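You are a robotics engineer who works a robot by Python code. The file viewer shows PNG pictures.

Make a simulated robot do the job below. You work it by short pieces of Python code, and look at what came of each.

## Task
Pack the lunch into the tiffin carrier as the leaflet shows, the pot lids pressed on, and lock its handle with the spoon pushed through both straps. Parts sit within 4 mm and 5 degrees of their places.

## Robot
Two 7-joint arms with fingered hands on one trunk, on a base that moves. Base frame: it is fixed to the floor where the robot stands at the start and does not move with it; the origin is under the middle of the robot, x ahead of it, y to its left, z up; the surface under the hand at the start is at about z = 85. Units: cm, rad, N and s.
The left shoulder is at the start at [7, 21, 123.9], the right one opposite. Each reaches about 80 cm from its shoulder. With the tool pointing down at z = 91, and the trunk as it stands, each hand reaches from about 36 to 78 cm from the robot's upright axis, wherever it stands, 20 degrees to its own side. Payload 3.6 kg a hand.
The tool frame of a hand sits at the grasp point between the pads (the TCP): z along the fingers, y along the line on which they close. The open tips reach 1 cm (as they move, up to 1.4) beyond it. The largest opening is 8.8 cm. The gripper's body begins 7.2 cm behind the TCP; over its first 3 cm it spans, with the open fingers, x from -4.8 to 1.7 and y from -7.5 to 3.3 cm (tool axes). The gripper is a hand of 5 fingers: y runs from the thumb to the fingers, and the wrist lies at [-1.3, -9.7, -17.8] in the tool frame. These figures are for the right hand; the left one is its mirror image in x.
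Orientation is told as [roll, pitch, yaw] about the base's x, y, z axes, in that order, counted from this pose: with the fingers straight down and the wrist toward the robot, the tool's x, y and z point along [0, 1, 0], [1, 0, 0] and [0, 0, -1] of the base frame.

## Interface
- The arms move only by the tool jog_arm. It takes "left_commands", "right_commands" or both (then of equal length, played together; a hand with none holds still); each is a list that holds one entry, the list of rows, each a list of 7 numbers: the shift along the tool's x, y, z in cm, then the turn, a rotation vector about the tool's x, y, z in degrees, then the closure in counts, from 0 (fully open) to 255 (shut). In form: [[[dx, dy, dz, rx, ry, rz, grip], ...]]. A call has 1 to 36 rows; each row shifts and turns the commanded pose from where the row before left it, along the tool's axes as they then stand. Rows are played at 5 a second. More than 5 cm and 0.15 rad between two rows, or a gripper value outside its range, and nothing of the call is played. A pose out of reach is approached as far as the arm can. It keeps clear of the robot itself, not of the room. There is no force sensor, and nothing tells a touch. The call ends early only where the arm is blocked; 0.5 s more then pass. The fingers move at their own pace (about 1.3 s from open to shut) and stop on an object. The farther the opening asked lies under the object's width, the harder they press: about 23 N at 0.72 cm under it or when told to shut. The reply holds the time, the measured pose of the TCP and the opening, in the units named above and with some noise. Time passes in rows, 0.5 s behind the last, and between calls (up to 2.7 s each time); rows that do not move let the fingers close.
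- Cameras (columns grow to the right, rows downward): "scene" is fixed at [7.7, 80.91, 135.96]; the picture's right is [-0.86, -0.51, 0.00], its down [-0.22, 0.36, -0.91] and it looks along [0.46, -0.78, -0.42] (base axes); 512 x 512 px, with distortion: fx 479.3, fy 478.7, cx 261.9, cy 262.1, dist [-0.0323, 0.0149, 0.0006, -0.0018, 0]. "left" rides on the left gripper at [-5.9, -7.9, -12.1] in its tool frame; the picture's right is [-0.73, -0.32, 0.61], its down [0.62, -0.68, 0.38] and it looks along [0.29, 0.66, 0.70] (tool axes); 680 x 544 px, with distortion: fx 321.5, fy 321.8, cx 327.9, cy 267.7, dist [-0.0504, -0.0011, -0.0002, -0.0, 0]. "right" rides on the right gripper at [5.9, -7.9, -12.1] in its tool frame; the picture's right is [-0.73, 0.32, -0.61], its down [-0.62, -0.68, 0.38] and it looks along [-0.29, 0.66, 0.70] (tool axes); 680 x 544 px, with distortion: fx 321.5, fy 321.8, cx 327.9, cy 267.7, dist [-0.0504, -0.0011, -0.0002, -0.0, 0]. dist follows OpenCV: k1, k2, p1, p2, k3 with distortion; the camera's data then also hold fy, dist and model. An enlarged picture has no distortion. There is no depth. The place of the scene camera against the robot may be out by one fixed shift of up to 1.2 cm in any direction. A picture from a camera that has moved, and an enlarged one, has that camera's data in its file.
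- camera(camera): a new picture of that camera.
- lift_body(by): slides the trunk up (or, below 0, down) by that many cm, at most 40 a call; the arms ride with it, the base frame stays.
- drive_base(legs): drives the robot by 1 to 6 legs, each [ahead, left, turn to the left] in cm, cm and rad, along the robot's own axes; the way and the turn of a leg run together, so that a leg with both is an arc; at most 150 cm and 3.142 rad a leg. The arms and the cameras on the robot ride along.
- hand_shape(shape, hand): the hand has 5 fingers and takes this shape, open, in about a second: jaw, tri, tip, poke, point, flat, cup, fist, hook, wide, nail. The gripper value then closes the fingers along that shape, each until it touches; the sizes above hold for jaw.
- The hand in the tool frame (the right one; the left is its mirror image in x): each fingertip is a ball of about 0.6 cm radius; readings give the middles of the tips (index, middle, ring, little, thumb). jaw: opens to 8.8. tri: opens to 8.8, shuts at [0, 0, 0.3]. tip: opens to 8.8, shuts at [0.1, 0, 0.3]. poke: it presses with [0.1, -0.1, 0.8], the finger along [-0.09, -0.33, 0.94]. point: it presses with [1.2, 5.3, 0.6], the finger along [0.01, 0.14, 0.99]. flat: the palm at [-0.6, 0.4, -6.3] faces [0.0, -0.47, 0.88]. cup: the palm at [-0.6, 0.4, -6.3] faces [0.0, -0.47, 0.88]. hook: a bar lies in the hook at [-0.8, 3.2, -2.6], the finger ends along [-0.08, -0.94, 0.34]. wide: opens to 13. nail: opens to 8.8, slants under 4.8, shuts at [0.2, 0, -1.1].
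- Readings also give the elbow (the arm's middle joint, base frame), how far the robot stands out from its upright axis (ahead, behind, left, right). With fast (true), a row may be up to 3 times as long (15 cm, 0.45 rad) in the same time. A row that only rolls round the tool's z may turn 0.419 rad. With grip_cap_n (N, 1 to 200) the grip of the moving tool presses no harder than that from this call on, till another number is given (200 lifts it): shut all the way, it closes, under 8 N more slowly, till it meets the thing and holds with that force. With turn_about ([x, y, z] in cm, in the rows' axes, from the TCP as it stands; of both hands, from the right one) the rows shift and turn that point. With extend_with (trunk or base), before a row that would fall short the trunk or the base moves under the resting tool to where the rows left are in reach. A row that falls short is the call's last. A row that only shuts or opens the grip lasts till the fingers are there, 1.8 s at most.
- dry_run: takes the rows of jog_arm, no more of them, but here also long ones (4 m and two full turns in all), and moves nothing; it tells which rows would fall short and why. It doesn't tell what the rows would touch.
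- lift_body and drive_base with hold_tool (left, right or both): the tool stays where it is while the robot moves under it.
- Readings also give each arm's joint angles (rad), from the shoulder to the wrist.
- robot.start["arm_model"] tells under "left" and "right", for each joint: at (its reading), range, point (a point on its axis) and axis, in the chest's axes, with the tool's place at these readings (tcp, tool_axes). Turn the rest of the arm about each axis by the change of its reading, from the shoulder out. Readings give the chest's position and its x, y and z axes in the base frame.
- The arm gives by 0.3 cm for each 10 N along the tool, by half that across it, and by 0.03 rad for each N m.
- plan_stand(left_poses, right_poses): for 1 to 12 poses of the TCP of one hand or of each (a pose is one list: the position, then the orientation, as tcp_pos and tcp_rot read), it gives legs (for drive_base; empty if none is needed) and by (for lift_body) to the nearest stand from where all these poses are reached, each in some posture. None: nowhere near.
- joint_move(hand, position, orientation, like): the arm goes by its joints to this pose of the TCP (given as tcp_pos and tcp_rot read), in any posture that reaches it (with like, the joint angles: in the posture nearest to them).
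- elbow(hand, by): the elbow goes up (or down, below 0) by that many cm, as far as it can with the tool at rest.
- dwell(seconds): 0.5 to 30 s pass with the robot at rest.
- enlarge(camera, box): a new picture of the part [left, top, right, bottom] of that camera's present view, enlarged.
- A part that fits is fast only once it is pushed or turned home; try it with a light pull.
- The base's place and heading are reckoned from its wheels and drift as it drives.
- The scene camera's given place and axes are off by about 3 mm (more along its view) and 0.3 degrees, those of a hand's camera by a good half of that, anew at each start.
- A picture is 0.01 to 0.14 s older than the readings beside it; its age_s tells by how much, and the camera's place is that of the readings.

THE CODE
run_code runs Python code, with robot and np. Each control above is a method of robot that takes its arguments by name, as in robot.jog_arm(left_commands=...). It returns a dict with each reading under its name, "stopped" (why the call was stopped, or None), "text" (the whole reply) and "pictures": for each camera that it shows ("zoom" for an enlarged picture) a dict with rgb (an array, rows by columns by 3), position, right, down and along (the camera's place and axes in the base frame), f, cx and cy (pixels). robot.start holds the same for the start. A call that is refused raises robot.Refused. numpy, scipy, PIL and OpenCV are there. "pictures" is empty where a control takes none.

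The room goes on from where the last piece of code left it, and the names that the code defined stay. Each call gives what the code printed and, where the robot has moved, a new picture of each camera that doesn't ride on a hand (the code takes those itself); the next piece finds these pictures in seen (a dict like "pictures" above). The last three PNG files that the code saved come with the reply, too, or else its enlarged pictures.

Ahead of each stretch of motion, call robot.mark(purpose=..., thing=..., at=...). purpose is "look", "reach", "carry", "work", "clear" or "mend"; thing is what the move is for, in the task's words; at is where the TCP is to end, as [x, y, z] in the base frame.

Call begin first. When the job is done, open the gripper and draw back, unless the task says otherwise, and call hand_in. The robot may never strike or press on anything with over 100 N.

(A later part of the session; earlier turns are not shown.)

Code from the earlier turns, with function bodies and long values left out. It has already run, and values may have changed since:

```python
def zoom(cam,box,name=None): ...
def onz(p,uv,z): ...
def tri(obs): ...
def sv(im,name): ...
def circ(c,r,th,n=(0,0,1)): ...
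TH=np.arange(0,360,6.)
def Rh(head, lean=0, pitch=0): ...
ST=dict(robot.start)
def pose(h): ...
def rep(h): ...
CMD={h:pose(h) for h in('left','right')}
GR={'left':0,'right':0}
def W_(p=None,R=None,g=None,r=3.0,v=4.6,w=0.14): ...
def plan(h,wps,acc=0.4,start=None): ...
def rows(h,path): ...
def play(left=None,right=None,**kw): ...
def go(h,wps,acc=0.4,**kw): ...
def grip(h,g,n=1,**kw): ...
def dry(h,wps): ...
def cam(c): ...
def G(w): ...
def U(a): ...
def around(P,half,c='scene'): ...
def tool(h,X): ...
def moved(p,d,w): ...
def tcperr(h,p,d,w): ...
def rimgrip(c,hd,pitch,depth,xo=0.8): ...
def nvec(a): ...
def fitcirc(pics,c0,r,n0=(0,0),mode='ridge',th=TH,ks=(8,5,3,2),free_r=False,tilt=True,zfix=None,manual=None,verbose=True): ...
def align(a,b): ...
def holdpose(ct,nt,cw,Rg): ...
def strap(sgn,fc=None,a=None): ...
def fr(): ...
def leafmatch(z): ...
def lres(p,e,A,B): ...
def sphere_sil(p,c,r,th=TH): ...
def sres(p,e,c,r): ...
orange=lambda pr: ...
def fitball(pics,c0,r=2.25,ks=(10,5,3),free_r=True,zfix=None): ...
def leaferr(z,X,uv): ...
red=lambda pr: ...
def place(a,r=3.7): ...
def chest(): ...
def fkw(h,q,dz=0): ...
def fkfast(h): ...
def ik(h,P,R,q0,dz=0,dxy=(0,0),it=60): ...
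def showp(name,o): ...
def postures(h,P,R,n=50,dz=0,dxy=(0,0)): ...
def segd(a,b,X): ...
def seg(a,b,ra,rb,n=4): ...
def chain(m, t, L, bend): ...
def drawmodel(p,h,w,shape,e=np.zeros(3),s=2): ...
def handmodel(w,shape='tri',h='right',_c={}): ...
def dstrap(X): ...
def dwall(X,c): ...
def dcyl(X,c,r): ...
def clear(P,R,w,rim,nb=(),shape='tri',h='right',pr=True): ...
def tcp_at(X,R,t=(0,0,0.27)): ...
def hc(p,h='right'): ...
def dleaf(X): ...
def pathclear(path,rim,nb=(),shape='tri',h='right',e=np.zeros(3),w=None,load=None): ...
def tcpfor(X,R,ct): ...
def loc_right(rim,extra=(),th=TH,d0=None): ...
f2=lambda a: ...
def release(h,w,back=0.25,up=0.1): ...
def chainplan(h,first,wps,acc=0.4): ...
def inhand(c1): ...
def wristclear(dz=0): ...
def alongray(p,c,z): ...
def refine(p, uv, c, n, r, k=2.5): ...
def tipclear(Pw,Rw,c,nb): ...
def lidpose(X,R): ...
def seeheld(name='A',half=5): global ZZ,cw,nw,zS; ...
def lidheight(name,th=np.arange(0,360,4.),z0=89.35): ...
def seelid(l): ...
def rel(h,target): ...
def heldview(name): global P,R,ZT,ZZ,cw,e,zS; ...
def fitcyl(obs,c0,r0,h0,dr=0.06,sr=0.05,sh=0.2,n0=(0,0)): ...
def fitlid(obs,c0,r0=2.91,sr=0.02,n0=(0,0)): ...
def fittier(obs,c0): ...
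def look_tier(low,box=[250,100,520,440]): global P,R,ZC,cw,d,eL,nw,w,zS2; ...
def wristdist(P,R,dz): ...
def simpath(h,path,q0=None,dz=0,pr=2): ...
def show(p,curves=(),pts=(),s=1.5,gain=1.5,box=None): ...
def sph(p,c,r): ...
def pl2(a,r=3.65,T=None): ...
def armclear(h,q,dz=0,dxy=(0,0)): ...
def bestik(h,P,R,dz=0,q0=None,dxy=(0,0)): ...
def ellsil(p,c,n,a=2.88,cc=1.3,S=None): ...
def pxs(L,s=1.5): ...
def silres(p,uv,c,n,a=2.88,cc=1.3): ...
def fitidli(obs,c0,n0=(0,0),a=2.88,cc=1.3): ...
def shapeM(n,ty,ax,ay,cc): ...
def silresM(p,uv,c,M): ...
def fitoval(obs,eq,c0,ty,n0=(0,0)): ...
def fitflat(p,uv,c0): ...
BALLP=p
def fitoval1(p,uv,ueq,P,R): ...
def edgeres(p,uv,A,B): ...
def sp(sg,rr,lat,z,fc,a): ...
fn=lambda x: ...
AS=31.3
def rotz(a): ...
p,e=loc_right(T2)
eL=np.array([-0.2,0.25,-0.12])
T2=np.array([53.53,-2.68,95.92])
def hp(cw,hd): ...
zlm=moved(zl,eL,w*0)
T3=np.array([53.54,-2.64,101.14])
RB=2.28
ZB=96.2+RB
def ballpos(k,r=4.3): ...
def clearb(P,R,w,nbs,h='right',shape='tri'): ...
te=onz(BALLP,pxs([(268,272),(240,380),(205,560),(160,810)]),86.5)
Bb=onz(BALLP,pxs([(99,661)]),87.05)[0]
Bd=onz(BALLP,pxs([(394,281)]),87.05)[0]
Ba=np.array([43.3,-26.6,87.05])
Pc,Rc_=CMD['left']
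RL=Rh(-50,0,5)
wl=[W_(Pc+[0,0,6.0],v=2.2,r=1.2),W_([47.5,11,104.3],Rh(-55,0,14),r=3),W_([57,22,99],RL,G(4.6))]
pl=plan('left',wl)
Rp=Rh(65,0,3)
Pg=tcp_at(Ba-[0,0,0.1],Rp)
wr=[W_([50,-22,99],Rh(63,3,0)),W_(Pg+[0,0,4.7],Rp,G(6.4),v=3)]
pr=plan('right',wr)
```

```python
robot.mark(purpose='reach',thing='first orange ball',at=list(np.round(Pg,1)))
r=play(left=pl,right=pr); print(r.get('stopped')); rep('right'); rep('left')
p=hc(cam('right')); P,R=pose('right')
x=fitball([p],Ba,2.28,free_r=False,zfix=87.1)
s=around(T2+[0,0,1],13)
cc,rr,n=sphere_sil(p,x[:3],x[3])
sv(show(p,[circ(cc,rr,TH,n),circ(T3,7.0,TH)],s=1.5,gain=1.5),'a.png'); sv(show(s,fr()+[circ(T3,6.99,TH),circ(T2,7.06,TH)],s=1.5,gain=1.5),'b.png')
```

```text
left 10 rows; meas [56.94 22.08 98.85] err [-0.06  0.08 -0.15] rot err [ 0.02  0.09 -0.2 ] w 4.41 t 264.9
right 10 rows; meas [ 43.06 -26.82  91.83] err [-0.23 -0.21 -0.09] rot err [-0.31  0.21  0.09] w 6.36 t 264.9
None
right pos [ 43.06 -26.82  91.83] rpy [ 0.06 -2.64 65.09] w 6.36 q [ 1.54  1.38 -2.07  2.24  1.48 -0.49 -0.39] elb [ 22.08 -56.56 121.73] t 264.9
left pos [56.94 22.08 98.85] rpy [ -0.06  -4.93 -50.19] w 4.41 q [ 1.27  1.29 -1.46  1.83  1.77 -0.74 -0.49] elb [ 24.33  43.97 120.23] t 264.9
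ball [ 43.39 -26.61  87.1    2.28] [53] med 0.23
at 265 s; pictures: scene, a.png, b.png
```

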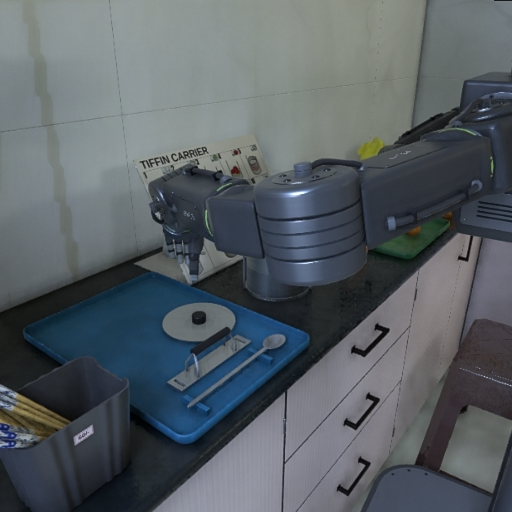

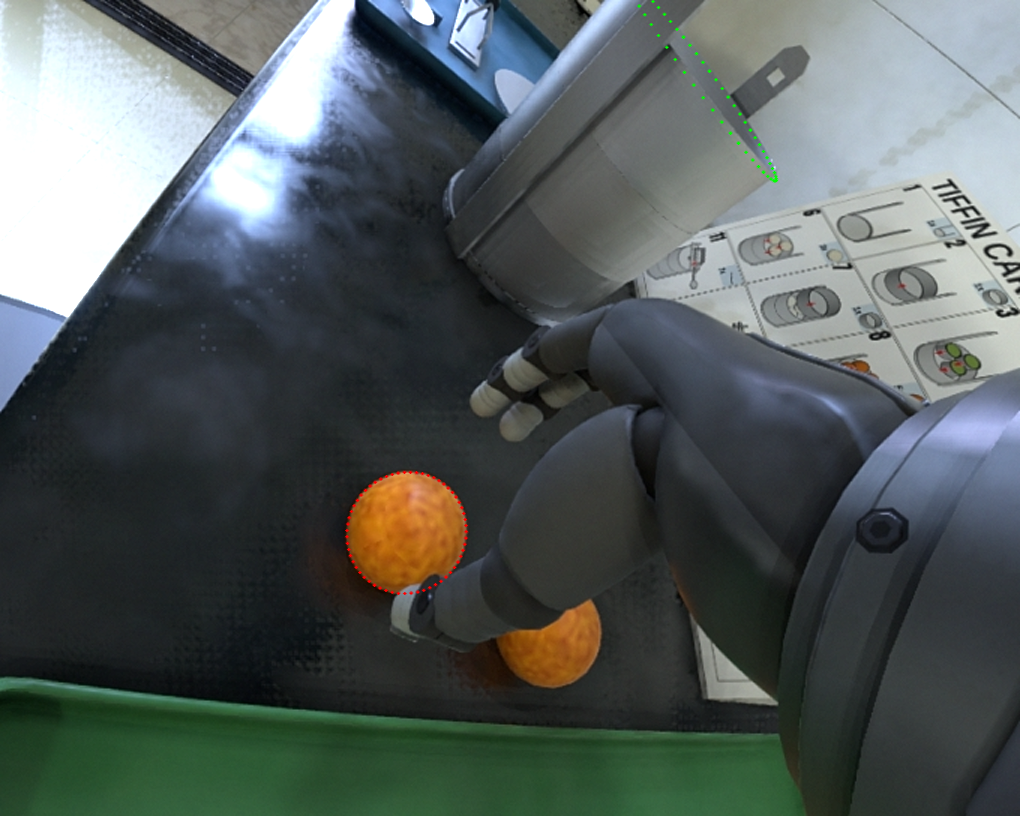

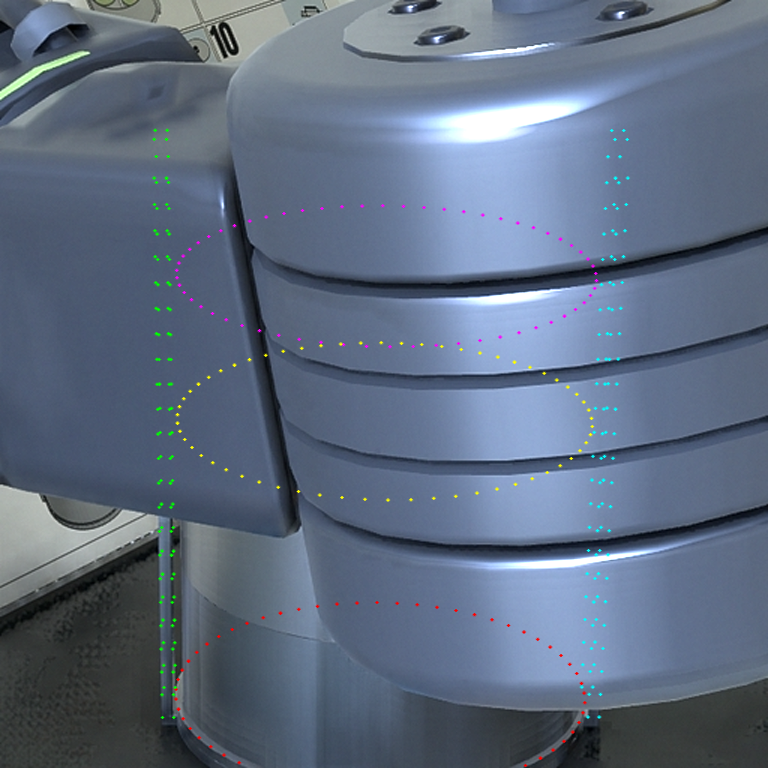

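```python
Pg=tcp_at(x[:3]-[0,0,0.12],Rp)
r=go('right',[W_(Pg+[0.08,0.08,0.02],Rp,v=1.6)]); print(r.get('stopped'))
r=grip('right',G(2.8),grip_cap_n=6); print(ST['right_fingertips']); P,R=pose('right')
z=hc(zoom('right',[220,250,400,420])); xb=fitball([z],P+R@[0,0,0.15],2.28,free_r=False); print(R.T@(xb[:3]-P))
cc,rr,n=sphere_sil(z,xb[:3],xb[3]); sv(show(z,[circ(cc,rr,TH,n)],s=1.5,gain=1.3),'a.png')
```

```text
right 4 rows; meas [ 43.21 -26.6   87.16] err [-0.26 -0.06 -0.11] rot err [-0.2   0.16  0.09] w 6.36 t 266.4
None
right 1 rows; meas [ 43.23 -26.63  87.12] err [-0.24 -0.09 -0.15] rot err [-0.31  0.21  0.09] w 3.86 t 267.6
[[0.71, 2.34, 0.26], [-0.69, 2.42, 0.34], [-2.13, -0.64, -4.92], [-2.99, -0.7, -5.43], [-0.02, -2.72, 0.22]]
ball [ 43.45 -26.83  87.04   2.28] [31] med 0.48
[-0.29 -0.09  0.07]
at 268 s; pictures: scene, a.png
```

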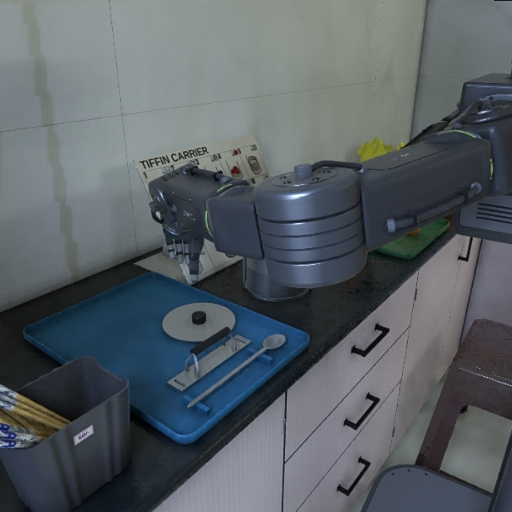

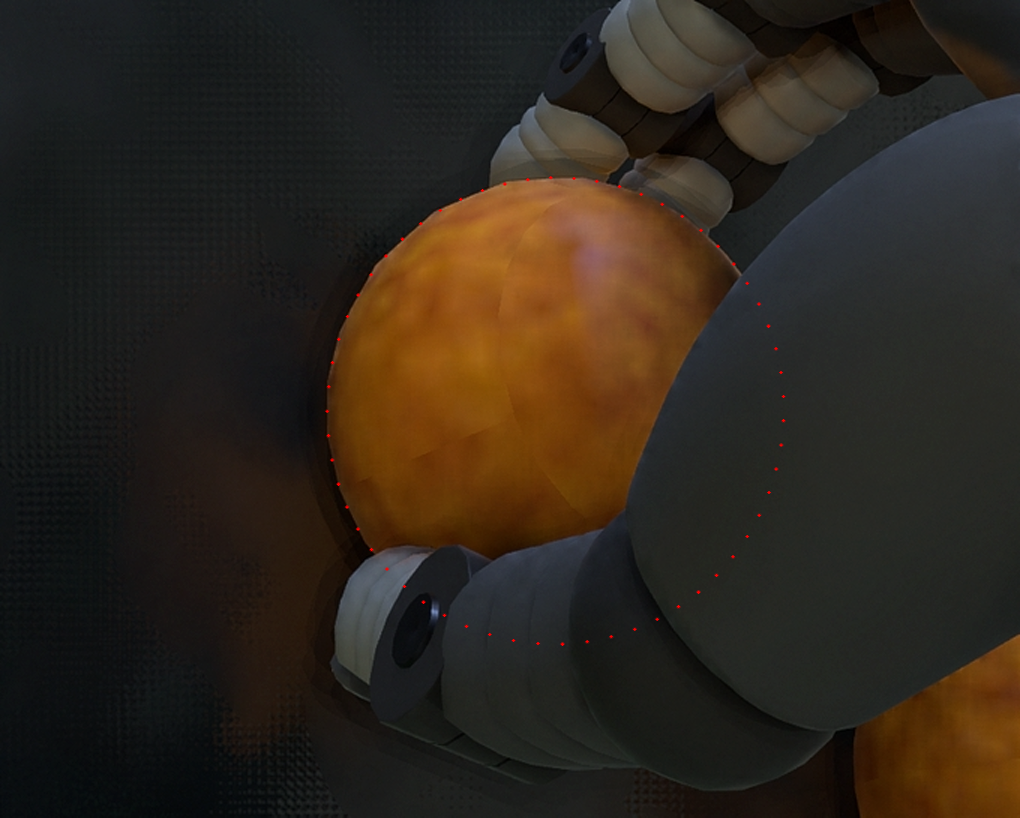

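```python
def pathclearb(path,nbs,w,cb):
    for P_,R_,g in path:
        o=clearb(P_,R_,w if w else 8.8*(1-g/255),nbs); c=(P_+R_@cb)[None] if cb is not None else None
        ld='' if cb is None else 'ball strap %.1f wall %.1f'%(dstrap(c)[0]-RB,dwall(c,T3)[0]-RB)
        if min(o['strap'][0],o['wall'][0],o['nb'][0])<2.5 or (cb is not None and min(dstrap(c)[0],dwall(c,T3)[0])<RB+2): print(P_,o,ld)
cb=np.array([-0.25,-0.09,0.12])
Rk=Rh(127,-10,-10); Pk=ballpos(4)-Rk@cb; print(Pk,clearb(Pk,Rk,4.9,[]))
P0=CMD['right'][0].copy()
wps=[W_(P0+[0.3,0.3,5],v=2),W_([51,-19,103],Rh(100,-5,-3)),W_([54,-11,105.3],Rh(122,-10,-8),r=2),W_(Pk+[0.9,0.3,6.3],Rk,r=1.5,v=3),W_(Pk+[0.45,0.45,2.2],Rk,v=2)]
path=plan('right',wps,acc=0.3); print(len(path)); simpath('right',path,pr=3); pathclearb(path,[],3.9,cb); dr=dry('right',wps+[W_(Pk,Rk)])
```

```text
[50.49 -5.95 98.62] {'strap': (1.35, 'index'), 'wall': (0.18, 'thumb'), 'nb': (9, '')}
16
[ 43.52 -26.49  88.15] err 0.00 q [ 1.51  1.3  -2.17  2.15  1.45 -0.37 -0.4 ] elbow [ 24.1  -55.47 121.  ]
[ 44.77 -25.23  93.76] err 0.00 q [ 1.64  1.29 -2.09  2.19  1.66 -0.56 -0.51] elbow [ 24.49 -55.41 122.59]
[ 49.21 -20.79 100.34] err 0.00 q [ 1.73  0.99 -1.93  1.94  2.09 -0.92 -0.88] elbow [ 32.54 -50.8  125.26]
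[ 52.81 -14.17 104.39] err 0.00 q [ 1.74  0.6  -1.83  1.58  2.26 -1.26 -1.12] elbow [ 40.27 -41.5  127.11]
[ 51.85  -6.61 104.95] err 0.00 q [ 1.74  0.31 -1.81  1.43  2.27 -1.37 -1.17] elbow [ 43.32 -33.33 127.69]
[ 50.94  -5.5  100.82] err 0.00 q [ 1.68  0.28 -1.85  1.44  2.23 -1.29 -1.18] elbow [ 43.74 -32.4  125.76]
[ 53.08  -9.12 105.17] {'strap': (2.24, 'index'), 'wall': (3.21, 'index'), 'nb': (9, '')} ball strap 3.5 wall 1.6
[ 51.85  -6.61 104.95] {'strap': (2.23, 'index'), 'wall': (3.46, 'index'), 'nb': (9, '')} ball strap 2.1 wall 2.3
[ 51.23  -5.6  103.5 ] {'strap': (2.19, 'index'), 'wall': (2.27, 'index'), 'nb': (9, '')} ball strap 1.8 wall 1.7
[ 51.03  -5.53 101.66] {'strap': (2.05, 'index'), 'wall': (1.27, 'index'), 'nb': (9, '')} ball strap 1.7 wall 1.0
[ 50.94  -5.5  100.82] {'strap': (1.99, 'index'), 'wall': (1.03, 'index'), 'nb': (9, '')} ball strap 1.6 wall 1.0
17 x 1 every row is in reach
right fingertips at the last pose, as now bent (base frame): [[48.3, -4.7, 98.1], [49.3, -3.7, 97.8], [52.5, -4.0, 103.1], [53.3, -3.4, 103.5], [52.0, -8.1, 98.9]]
at 268 s; pictures: scene
```

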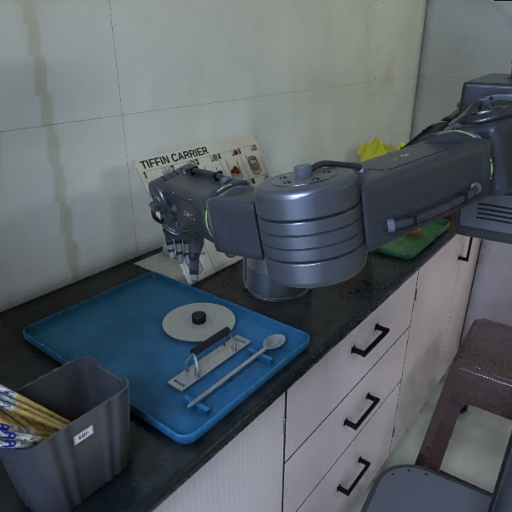

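```python
robot.mark(purpose='carry',thing='first orange ball',at=list(np.round(Pk,1)))
r=play(right=path); print(r.get('stopped')); print(ST['right_fingertips']); P,R=pose('right')
def lookball(done=()):
    global P,R,p,e,xb,cb
    P,R=pose('right'); p,e=loc_right(T3)
    xb=fitball([p],P+e+R@cb,2.28,free_r=False); cb=R.T@(xb[:3]-P-e); print('in hand',cb)
    cur=[circ(T3,7.0,TH),strap(1),strap(-1)]
    for c in [xb[:3]]+list(done):
        cc,rr,n=sphere_sil(p,c,2.28); cur.append(circ(cc,rr,TH,n))
    sv(show(p,cur,s=1.5,gain=1.3),'a.png')
lookball()
```

```text
right 16 rows; meas [ 50.71  -5.47 100.85] err [-0.23  0.03  0.03] rot err [-0.03  0.39  0.11] w 3.71 t 272.2
None
[[0.71, 2.24, 0.47], [-0.69, 2.42, 0.34], [-2.13, -0.41, -5.37], [-3.08, -0.51, -5.9], [-0.02, -2.72, 0.22]]
cam shift [-0.08 -0.02 -0.25] turn deg [0.14 0.04 0.  ] n 41 med 0.1610486785907239
tcp err [-0.09  0.02 -0.23]
ball [ 50.96  -5.15 100.57   2.28] [26] med 0.22
in hand [-0.45  0.03 -0.04]
at 272 s; pictures: scene, a.png
```

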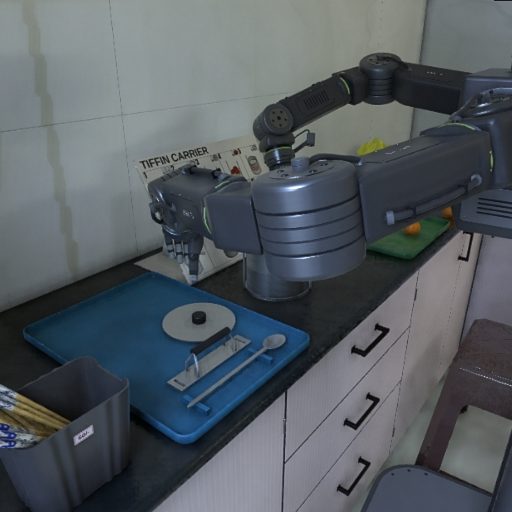

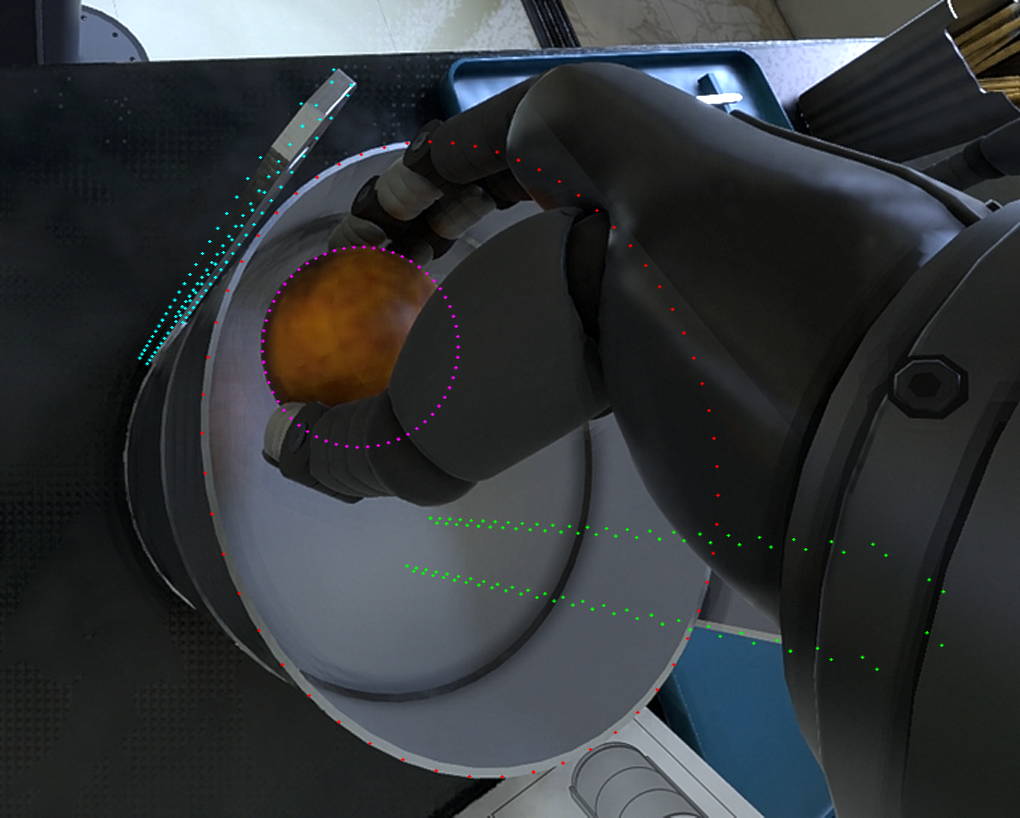

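```python
cb=np.array([-0.4,-0.03,-0.08])
for hd,ln,pt in [(127,-10,-10),(131,-12,-10),(133,-14,-10),(131,-14,-12)]:
    Rr=Rh(hd,ln,pt); print(hd,ln,pt,clearb(ballpos(4,4.25)-Rr@cb,Rr,4.7,[]))
def setball(target,Rk,wopen=4.7,lag=0.5):
    P,R=pose('right'); err=P-CMD['right'][0]
    tg=target-Rk@cb-e-lag*err*[1,1,0]-[0,0,0.08]
    r=go('right',[W_(tg+[0,0,0.6],Rk,v=1.2,r=0.3),W_(tg,Rk,v=0.5)]); P,R=pose('right'); print('ball at',P+e+R@cb,'target',target,r.get('stopped'))
Rk=Rh(131,-13,-10); setball(ballpos(4,4.25),Rk)
lookball()
```

```text
127 -10 -10 {'strap': (1.21, 'index'), 'wall': (0.08, 'thumb'), 'nb': (9, '')}
131 -12 -10 {'strap': (0.99, 'index'), 'wall': (0.08, 'index'), 'nb': (9, '')}
133 -14 -10 {'strap': (0.88, 'index'), 'wall': (0.02, 'index'), 'nb': (9, '')}
131 -14 -12 {'strap': (0.95, 'index'), 'wall': (0.07, 'index'), 'nb': (9, '')}
right 4 rows; meas [50.4  -6.17 98.88] err [-0.25 -0.02  0.24] rot err [ 0.06  0.35 -0.04] w 3.67 t 273.2
ball at [50.63 -5.9  98.64] target [50.77 -5.86 98.48] None
cam shift [-0.02  0.17  0.  ] turn deg [-0.13  0.11  0.  ] n 39 med 0.4207302722362229
tcp err [-0.04  0.14 -0.01]
ball [50.56 -5.05 97.43  2.28] [14] med 0.97
in hand [-1.11  0.8   1.1 ]
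at 273 s; pictures: scene, a.png
```

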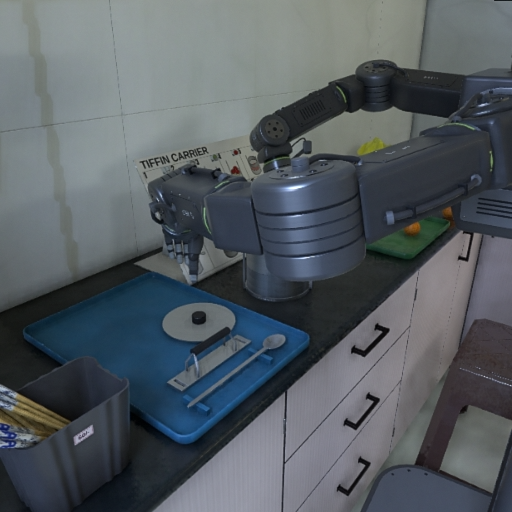

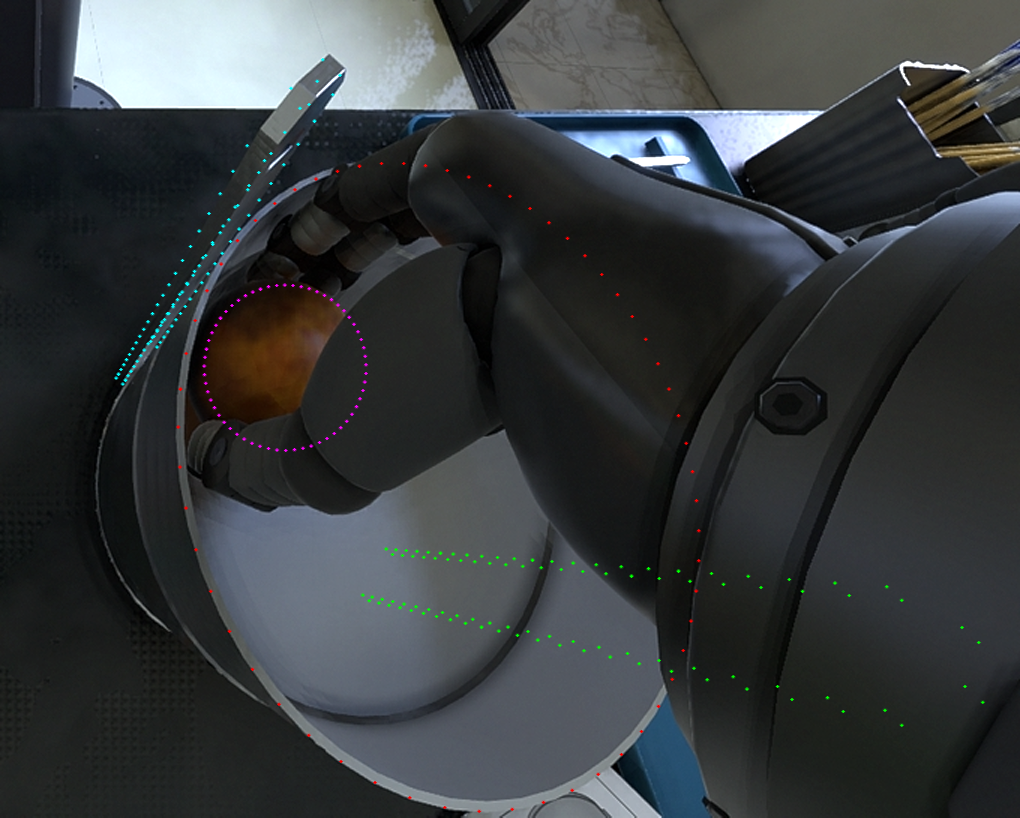

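```python
cb=np.array([-0.4,-0.03,-0.08])
Pc,Rc_=CMD['right']; P1=Pc+[0.12,0.05,-0.15]
r=play(right=[(P1,Rc_,GR['right'])])
robot.mark(purpose='clear',thing='first orange ball',at=[54,-11,105])
first=[(P1,Rc_,G(4.75)),(P1,Rc_,G(4.75)),(P1+[0,0,0.15],Rc_,G(4.75))]
path=chainplan('right',first,[W_(P1+[0.15,0.15,3.0],v=1.5,r=1),W_(P1+[0.8,0.2,5.2],v=2.5,r=1),W_([54.2,-11.5,104.8],Rh(118,-8,-6),G(6.4),v=3)])
r=play(right=path); print(r.get('stopped'))
def lookdone(ks):
    global p,e,BD
    p,e=loc_right(T3); cur=[circ(T3,7.0,TH),strap(1),strap(-1)]
    for k in ks:
        try:
            xx=fitball([p],BD.get(k,ballpos(k)),2.28,free_r=False,zfix=ZB); BD[k]=xx[:3]; print(k,'off',xx[:3]-ballpos(k))
        except Exception as ex: print(k,ex)
        cc,rr,n=sphere_sil(p,ballpos(k),2.28); cur.append(circ(cc,rr,TH,n))
    sv(show(p,cur,s=1.5,gain=1.5),'a.png')
BD={}; lookdone([4])
```

```text
right 1 rows; meas [50.54 -6.21 98.69] err [-0.23 -0.11  0.2 ] rot err [ 0.14  0.19 -0.01] w 3.68 t 274.0
right 10 rows; meas [ 53.93 -11.84 104.83] err [-0.27 -0.34  0.03] rot err [0.2  0.54 0.24] w 6.35 t 277.2
None
cam shift [ 0.07 -0.04 -0.05] turn deg [ 0.07 -0.04 -0.  ] n 34 med 0.262056955742684
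tcp err [ 0.08 -0.03 -0.04]
ball [50.84 -6.19 98.48  2.28] [28] med 0.47
4 off [ 0.1  -0.29  0.  ]
at 277 s; pictures: scene, a.png
```

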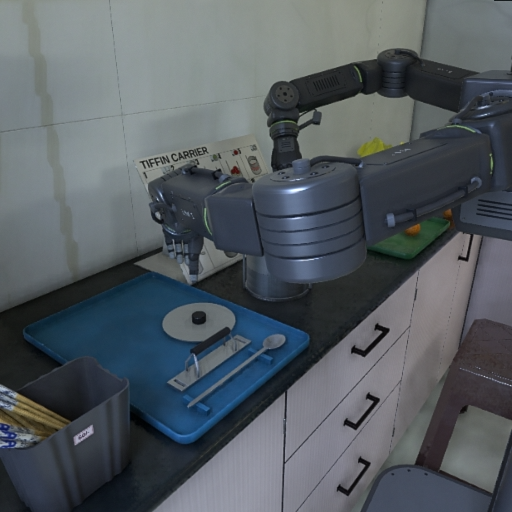

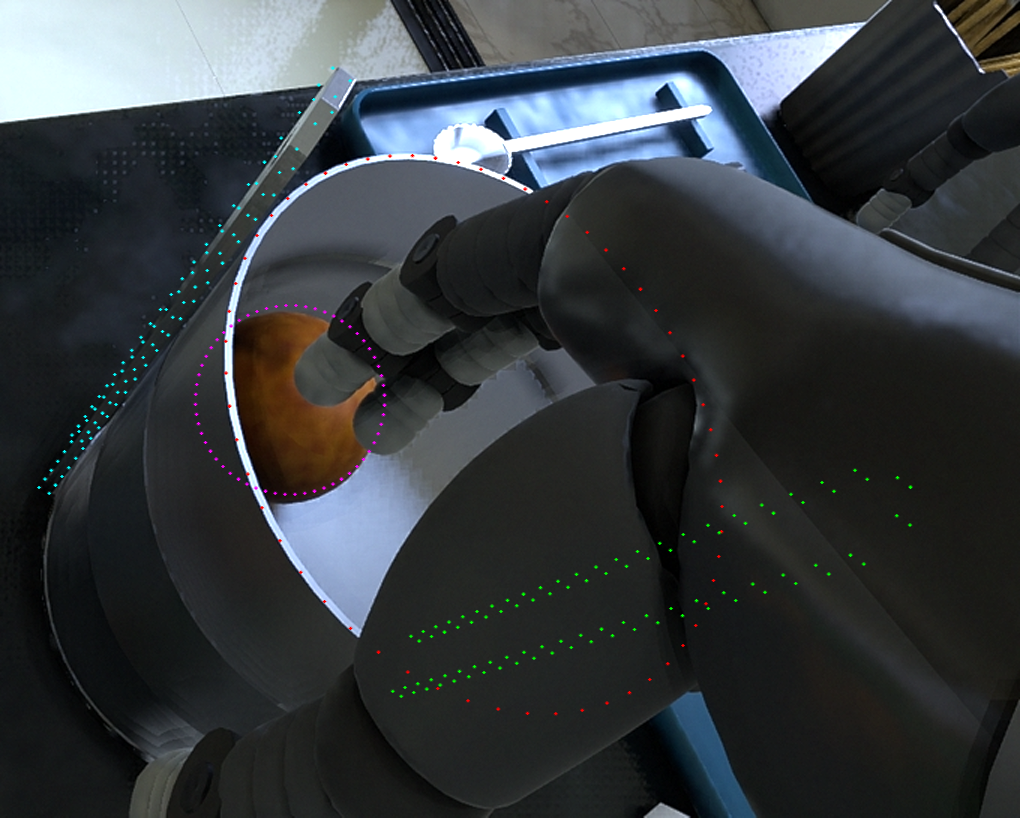

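```python
def hoverball(B,Rp,via,name,zfix=87.1):
    global x,Pg,p
    Pg=tcp_at(B-[0,0,0.1],Rp); wr=via+[W_(Pg+[0.1,0.1,4.7],Rp,G(6.4),v=3.5)]
    pr=plan('right',wr); pathclear(pr,T3); dr=dry('right',wr+[W_(Pg,Rp)])
    if 'every row is in reach' not in dr['text']: return
    robot.mark(purpose='reach',thing=name,at=list(np.round(Pg,1)))
    r=play(right=pr); rep('right'); p=hc(cam('right'))
    x=fitball([p],B,2.28,free_r=False,zfix=zfix); cc,rr,n=sphere_sil(p,x[:3],x[3])
    sv(show(p,[circ(cc,rr,TH,n)],s=1.5,gain=1.5),'a.png')
Rp=Rh(25,0,3)
hoverball(np.array([50.6,-29.9,87.05]),Rp,[W_([52.5,-21,101.5],Rh(70,-3,0))],'second orange ball')
```

```text
[ 54.14 -11.85 104.68] strap (3.27, 'index') wall (2.44, 'index') nb (9, '') leaf 19.0
[ 53.98 -12.74 104.37] strap (3.61, 'index') wall (1.94, 'middle') nb (9, '') leaf 19.1
[ 53.73 -14.11 103.89] strap (4.34, 'index') wall (1.55, 'middle') nb (9, '') leaf 18.8
[ 53.47 -15.56 103.39] strap (5.32, 'index') wall (2.01, 'middle') nb (9, '') leaf 18.6
15 x 1 every row is in reach
right fingertips at the last pose, as now bent (base frame): [[53.5, -27.6, 87.1], [54.1, -29.0, 87.1], [50.6, -32.2, 91.9], [50.8, -33.1, 92.4], [47.0, -31.6, 86.7]]
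right 15 rows; meas [ 50.37 -29.94  91.99] err [-0.32 -0.13  0.07] rot err [-0.13  0.28 -0.02] w 6.37 t 281.3
right pos [ 50.37 -29.94  91.99] rpy [ 0.   -2.69 24.98] w 6.37 q [ 1.51  1.3  -2.05  2.2   0.62 -0.62  0.94] elb [ 24.36 -55.7  122.  ] t 281.3
ball [ 50.62 -29.9   87.1    2.28] [53] med 0.29
at 281 s; pictures: scene, a.png
```

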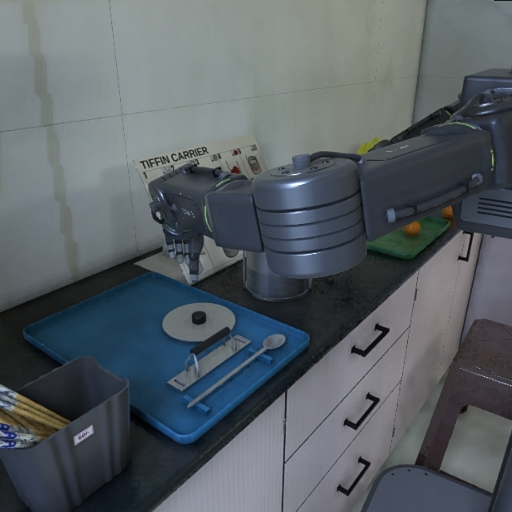

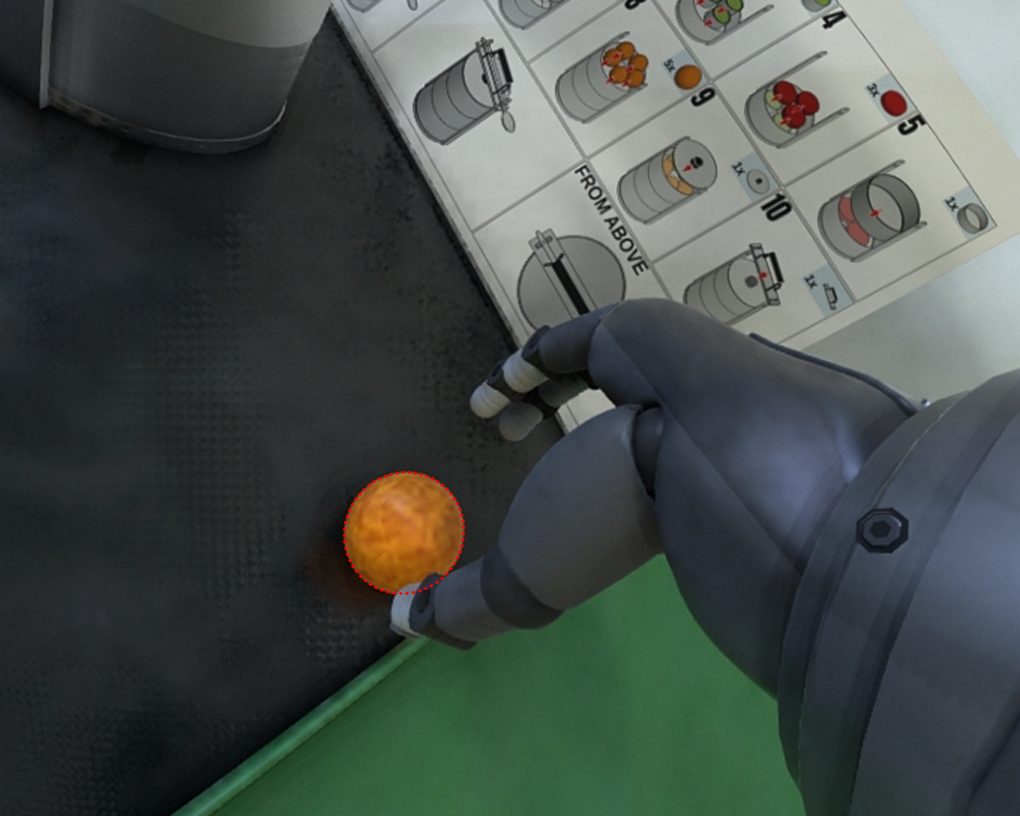

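```python
def pickball(Rp,off=0.0):
    global cb,P,R
    P,R=pose('right'); err=P-CMD['right'][0]
    Pg=tcp_at(x[:3]-[0,0,0.1],Rp)-0.7*err*[1,1,0]+off*Rp[:,0]
    r=go('right',[W_(Pg,Rp,v=1.6)]); print(r.get('stopped'))
    r=grip('right',G(2.8),grip_cap_n=6); print(ST['right_fingertips']); P,R=pose('right')
    z=hc(zoom('right',[220,250,400,420])); xb=fitball([z],P+R@[0,0,0.15],2.28,free_r=False); cb=R.T@(xb[:3]-P); print('in hand',cb)
    cc,rr,n=sphere_sil(z,xb[:3],xb[3]); sv(show(z,[circ(cc,rr,TH,n)],s=1.5,gain=1.3),'a.png')
pickball(Rp,-0.05)
Rk=Rh(59,-10,-10); Pk=ballpos(3)-Rk@cb; print(Pk,clearb(Pk,Rk,4.8,[BD[4]]))
P0=CMD['right'][0].copy()
wps=[W_(P0+[0.2,0.3,5],v=2),W_([53.5,-19,103],Rh(45,-5,-3)),W_([54.5,-10,105.5],Rh(57,-10,-8),r=2),W_(Pk+[1.2,-0.8,6.5],Rk,r=1.5,v=3),W_(Pk+[0.6,-0.25,2.2],Rk,v=2)]
path=plan('right',wps,acc=0.3); print(len(path)); simpath('right',path,pr=4); pathclearb(path,[BD[4]],3.9,cb); dr=dry('right',wps+[W_(Pk,Rk)])
```

```text
right 4 rows; meas [ 50.8  -29.82  87.25] err [-0.05  0.04 -0.02] rot err [-0.15  0.33  0.15] w 6.37 t 282.5
None
right 1 rows; meas [ 50.8  -29.85  87.22] err [-0.05  0.01 -0.05] rot err [-0.13  0.28  0.1 ] w 3.8 t 283.7
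[[0.64, 2.33, 0.37], [-0.73, 2.54, 0.28], [-2.13, -0.65, -4.89], [-3.01, -0.69, -5.34], [-0.01, -2.68, 0.35]]
ball [ 50.71 -30.03  87.1    2.28] [32] med 0.41
in hand [-0.13 -0.17  0.11]
[49.57 -0.77 98.58] {'strap': (1.29, 'thumb'), 'wall': (0.09, 'index'), 'nb': (1.0, 'thumb')}
15
[ 50.89 -29.81  88.18] err 0.00 q [ 1.39  1.23 -2.03  2.1   0.48 -0.56  1.04] elbow [ 25.74 -54.78 120.41]
[ 52.1  -25.04  96.86] err 0.00 q [ 1.69  1.16 -2.05  2.17  1.02 -0.66  0.68] elbow [ 28.18 -53.82 124.42]
[ 54.3  -10.48 105.28] err 0.00 q [ 1.82  0.66 -1.89  1.83  1.82 -0.83  0.14] elbow [ 38.89 -43.39 129.42]
[ 50.55  -1.36 103.51] err 0.00 q [ 1.81  0.4  -1.91  1.81  1.74 -0.78  0.36] elbow [ 42.3  -36.02 130.06]
[ 50.17  -1.02 100.78] err 0.00 q [ 1.78  0.38 -1.95  1.81  1.67 -0.73  0.4 ] elbow [ 42.71 -35.42 128.88]
[ 54.3  -10.48 105.28] {'strap': (6.64, 'thumb'), 'wall': (2.81, 'middle'), 'nb': (4.92, 'index')} ball strap 5.0 wall 1.9
[ 52.26  -4.94 105.25] {'strap': (2.4, 'thumb'), 'wall': (4.0, 'thumb'), 'nb': (4.11, 'thumb')} ball strap 2.7 wall 3.5
[ 51.12  -2.37 105.04] {'strap': (2.19, 'thumb'), 'wall': (4.3, 'index'), 'nb': (4.13, 'thumb')} ball strap 3.0 wall 3.6
[ 50.55  -1.36 103.51] {'strap': (2.04, 'thumb'), 'wall': (2.42, 'index'), 'nb': (3.16, 'thumb')} ball strap 3.2 wall 2.1
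[ 50.29  -1.12 101.64] {'strap': (1.94, 'thumb'), 'wall': (1.19, 'index'), 'nb': (1.87, 'thumb')} ball strap 3.2 wall 1.2
[ 50.17  -1.02 100.78] {'strap': (1.9, 'thumb'), 'wall': (0.89, 'index'), 'nb': (1.44, 'thumb')} ball strap 3.2 wall 1.0
16 x 1 every row is in reach
right fingertips at the last pose, as now bent (base frame): [[49.8, 1.5, 98.0], [51.1, 1.0, 97.8], [52.0, -2.1, 103.1], [52.9, -2.6, 103.4], [48.0, -3.1, 98.8]]
at 284 s; pictures: scene, a.png
```

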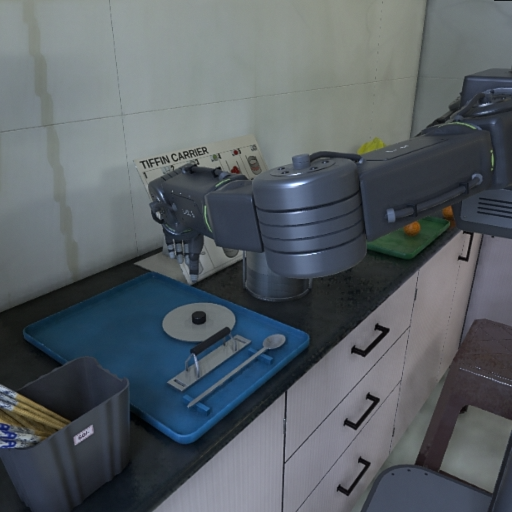

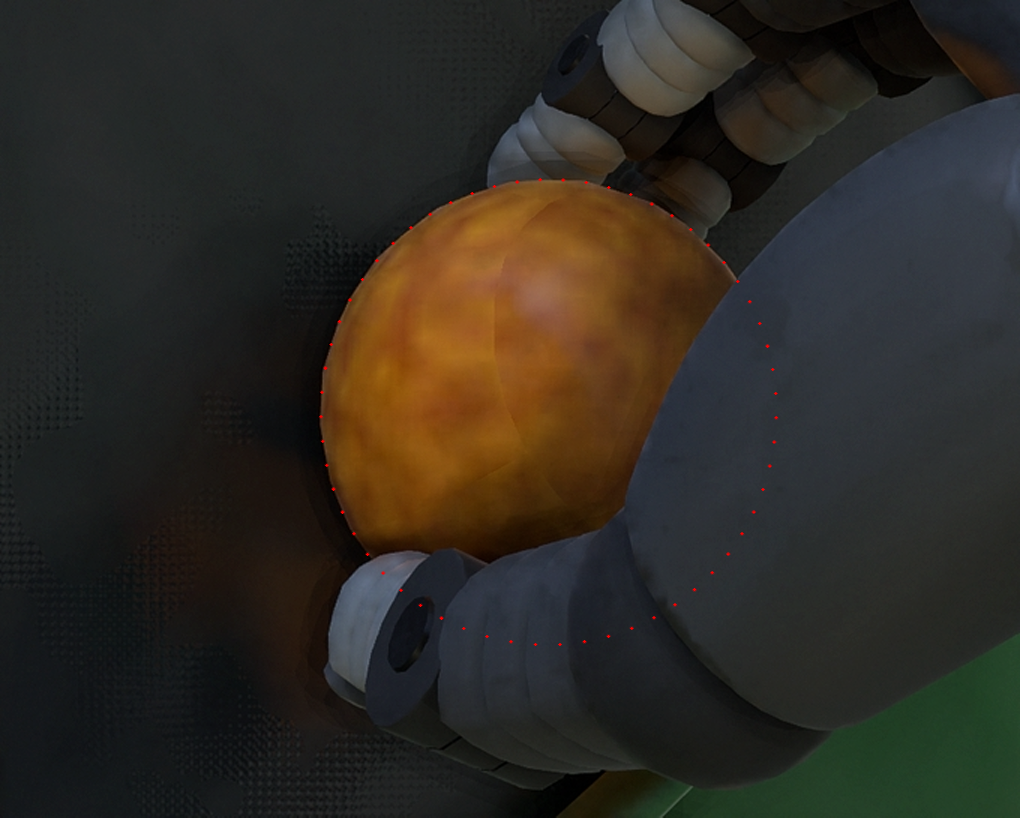

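```python
robot.mark(purpose='carry',thing='second orange ball',at=list(np.round(Pk,1)))
r=play(right=path); print(r.get('stopped')); print(ST['right_fingertips'])
lookball([BD[4]])
```

```text
right 15 rows; meas [ 50.08  -1.03 100.76] err [-0.09 -0.01 -0.02] rot err [-0.01  0.12  0.02] w 3.72 t 287.9
None
[[0.8, 2.21, 0.32], [-0.68, 2.56, 0.47], [-2.06, -0.37, -5.56], [-3.12, -0.51, -5.91], [-0.02, -2.83, 0.35]]
cam shift [-0.06  0.42 -0.28] turn deg [-1.35 -0.18  0.  ] n 42 med 0.6523094489321128
tcp err [-0.02  0.09 -0.33]
ball [50.63 -0.89 99.38  2.28] [29] med 0.73
in hand [-0.64  0.5   0.87]
at 288 s; pictures: scene, a.png
```

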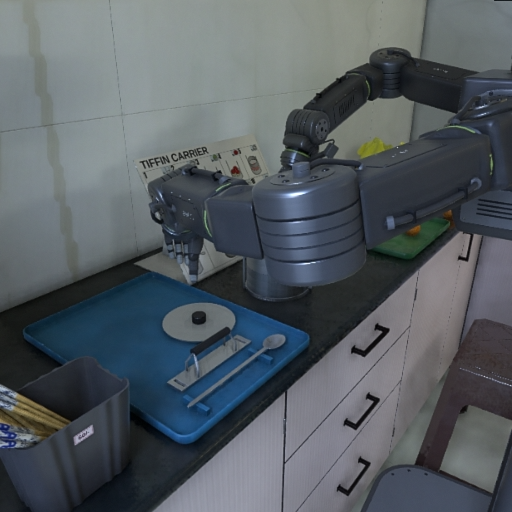

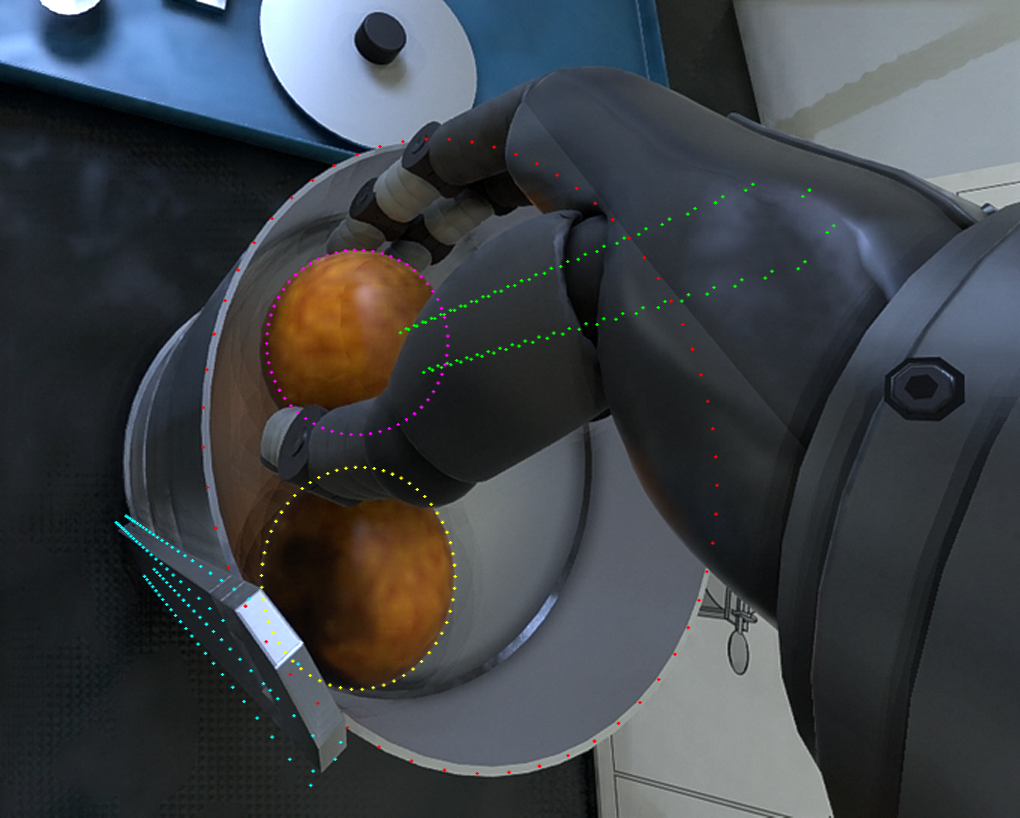

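```python
def setrelease(target,Rk,name,out,wopen=4.75,lift=(0,0)):
    global P,R
    P,R=pose('right'); err=P-CMD['right'][0]
    tg=target-Rk@cb-e-0.7*err*[1,1,0]-[0,0,0.15]
    r=go('right',[W_(tg+[0,0,0.6],Rk,v=1.2,r=0.3),W_(tg,Rk,v=0.5)]); P,R=pose('right'); print('ball at',P+e+R@cb,'target',target,r.get('stopped'))
    if r.get('stopped'): return
    robot.mark(purpose='clear',thing=name,at=list(np.round(out[-1]['p'],1)))
    P1,Rc_=CMD['right']; inw=(T3-target)*[1,1,0]; inw/=np.linalg.norm(inw)
    first=[(P1,Rc_,G(wopen)),(P1,Rc_,G(wopen)),(P1+[0,0,0.15],Rc_,G(wopen))]
    path=chainplan('right',first,[W_(P1+0.15*inw+[0,0,3.0],v=1.5,r=1),W_(P1+0.9*inw+[0,0,5.6],v=2.5,r=1)]+out)
    r=play(right=path); print(r.get('stopped'))
cb=np.array([-0.22,-0.22,0.0]); e=np.array([-0.04,0.02,-0.18])
Rk=Rh(56,-11,-10); print(clearb(ballpos(3,4.25)-Rk@cb,Rk,4.75,[BD[4]]))
setrelease(ballpos(3,4.25),Rk,'second orange ball',[W_([56.5,-11.5,105.2],Rh(45,-8,-5),G(6.4),v=3)])
lookdone([4,3])
```

```text
{'strap': (1.29, 'thumb'), 'wall': (0.22, 'index'), 'nb': (1.16, 'thumb')}
right 4 rows; meas [49.44 -0.73 98.69] err [-0.22 -0.02  0.18] rot err [0.31 0.15 0.18] w 3.6 t 289.0
ball at [49.46 -1.01 98.5 ] target [49.62 -1.   98.48] None
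right 12 rows; meas [ 56.37 -11.59 105.18] err [-0.13 -0.09 -0.02] rot err [-0.11  0.26 -0.1 ] w 6.32 t 292.8
None
cam shift [-0.1  -0.12 -0.17] turn deg [-0.01 -0.34  0.  ] n 56 med 0.36343213404076136
tcp err [-0.02 -0.12 -0.12]
ball [50.73 -6.18 98.48  2.28] [38] med 0.29
4 off [-0.01 -0.28 -0.  ]
ball [49.33 -1.06 98.48  2.28] [44] med 0.47
3 off [-0.25 -0.08  0.  ]
at 293 s; pictures: scene, a.png
```

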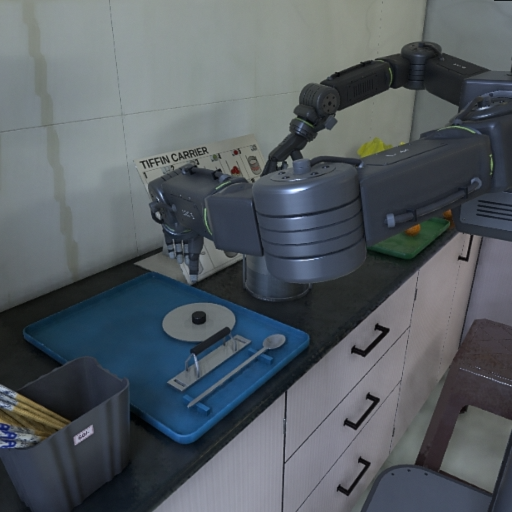

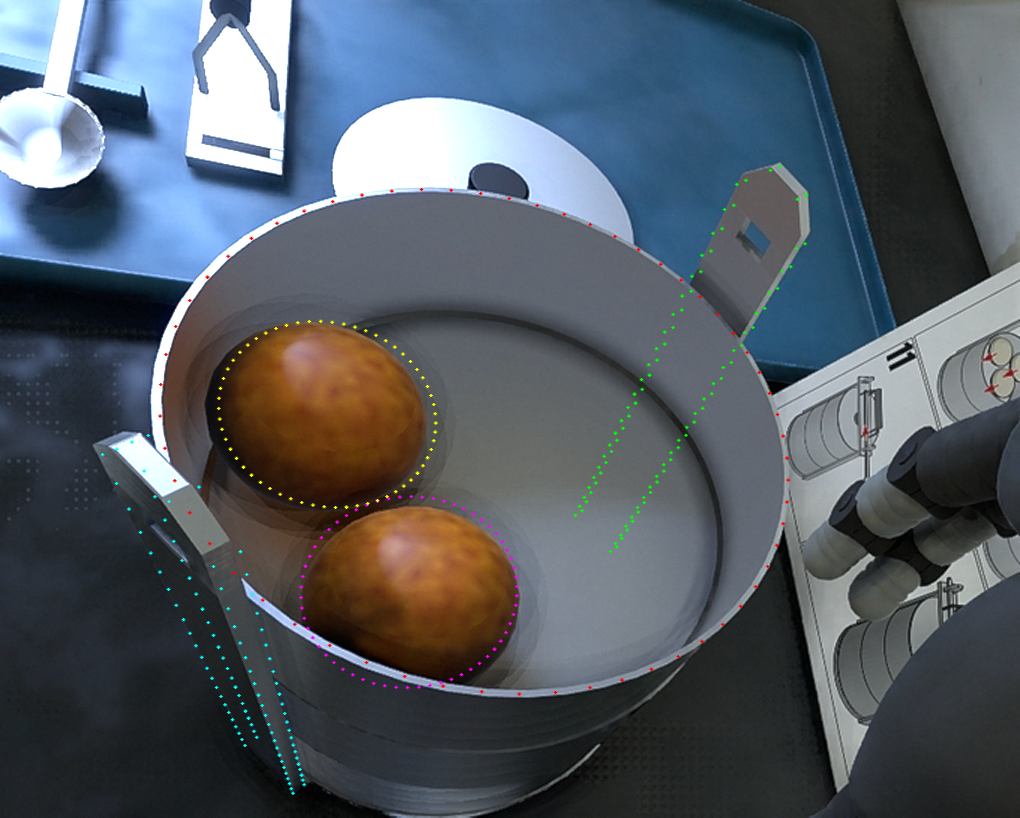

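```python
Bd=np.array([77.26,-47.2,87.05]); HOLE7=p
for hd,ln,pt in [(-68,-20,0),(-68,-25,0),(-68,-28,3),(-62,-22,3),(-62,-22,0),(-72,-28,0),(-65,-25,-4)]:
    Rr=Rh(hd,ln,pt); Pp=tcp_at(Bd-[0,0,0.1],Rr); A=np.vstack(list(handmodel(6.4,'tri','right').values())); X=Pp+A[:,:3]@Rr.T
    b=bestik('right',Pp,Rr,0,q0=np.array([1.0,0.6,-1.4,0.8,0.8,-0.8,1.5]))
    print(hd,ln,pt,'wd %.1f'%wristdist(Pp,Rr,0),'leaf %.1f'%(dleaf(X)-A[:,3]).min(),'wall %.1f'%(85.5-X[:,0]-A[:,3]).min(),None if b is None else (b[0],round(float(b[1]),2)),'thumb',Pp+Rr@[0,-3.8,0.2])
```

```text
-68 -20 0 wd 58.7 leaf 1.3 wall 5.6 (array([ 1.14,  0.55, -1.36,  0.62,  0.67, -0.86,  1.73]), 0.55) thumb [ 75.81 -43.69  87.02]
-68 -25 0 wd 57.9 leaf 2.1 wall 5.6 (array([ 1.11,  0.61, -1.35,  0.73,  0.62, -0.81,  1.85]), 0.6) thumb [ 75.81 -43.69  87.01]
-68 -28 3 wd 57.3 leaf 1.9 wall 5.7 (array([ 1.08,  0.64, -1.35,  0.8 ,  0.49, -0.82,  2.  ]), 0.6) thumb [ 75.89 -43.66  86.84]
-62 -22 3 wd 57.8 leaf 1.5 wall 5.4 (array([ 1.11,  0.61, -1.38,  0.74,  0.61, -0.8 ,  1.77]), 0.62) thumb [ 75.52 -43.82  86.83]
-62 -22 0 wd 58.1 leaf 2.2 wall 5.3 (array([ 1.12,  0.61, -1.35,  0.7 ,  0.7 , -0.77,  1.67]), 0.64) thumb [ 75.45 -43.86  87.01]
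-72 -28 0 wd 57.6 leaf 2.2 wall 5.9 (array([ 1.09,  0.62, -1.34,  0.77,  0.55, -0.84,  1.99]), 0.58) thumb [ 76.05 -43.6   87.01]
-65 -25 -4 wd 58.2 leaf 3.4 wall 5.4 (array([ 1.11,  0.62, -1.32,  0.69,  0.77, -0.75,  1.65]), 0.66) thumb [ 75.53 -43.83  87.25]
at 293 s; pictures: none, as the robot has not moved
```

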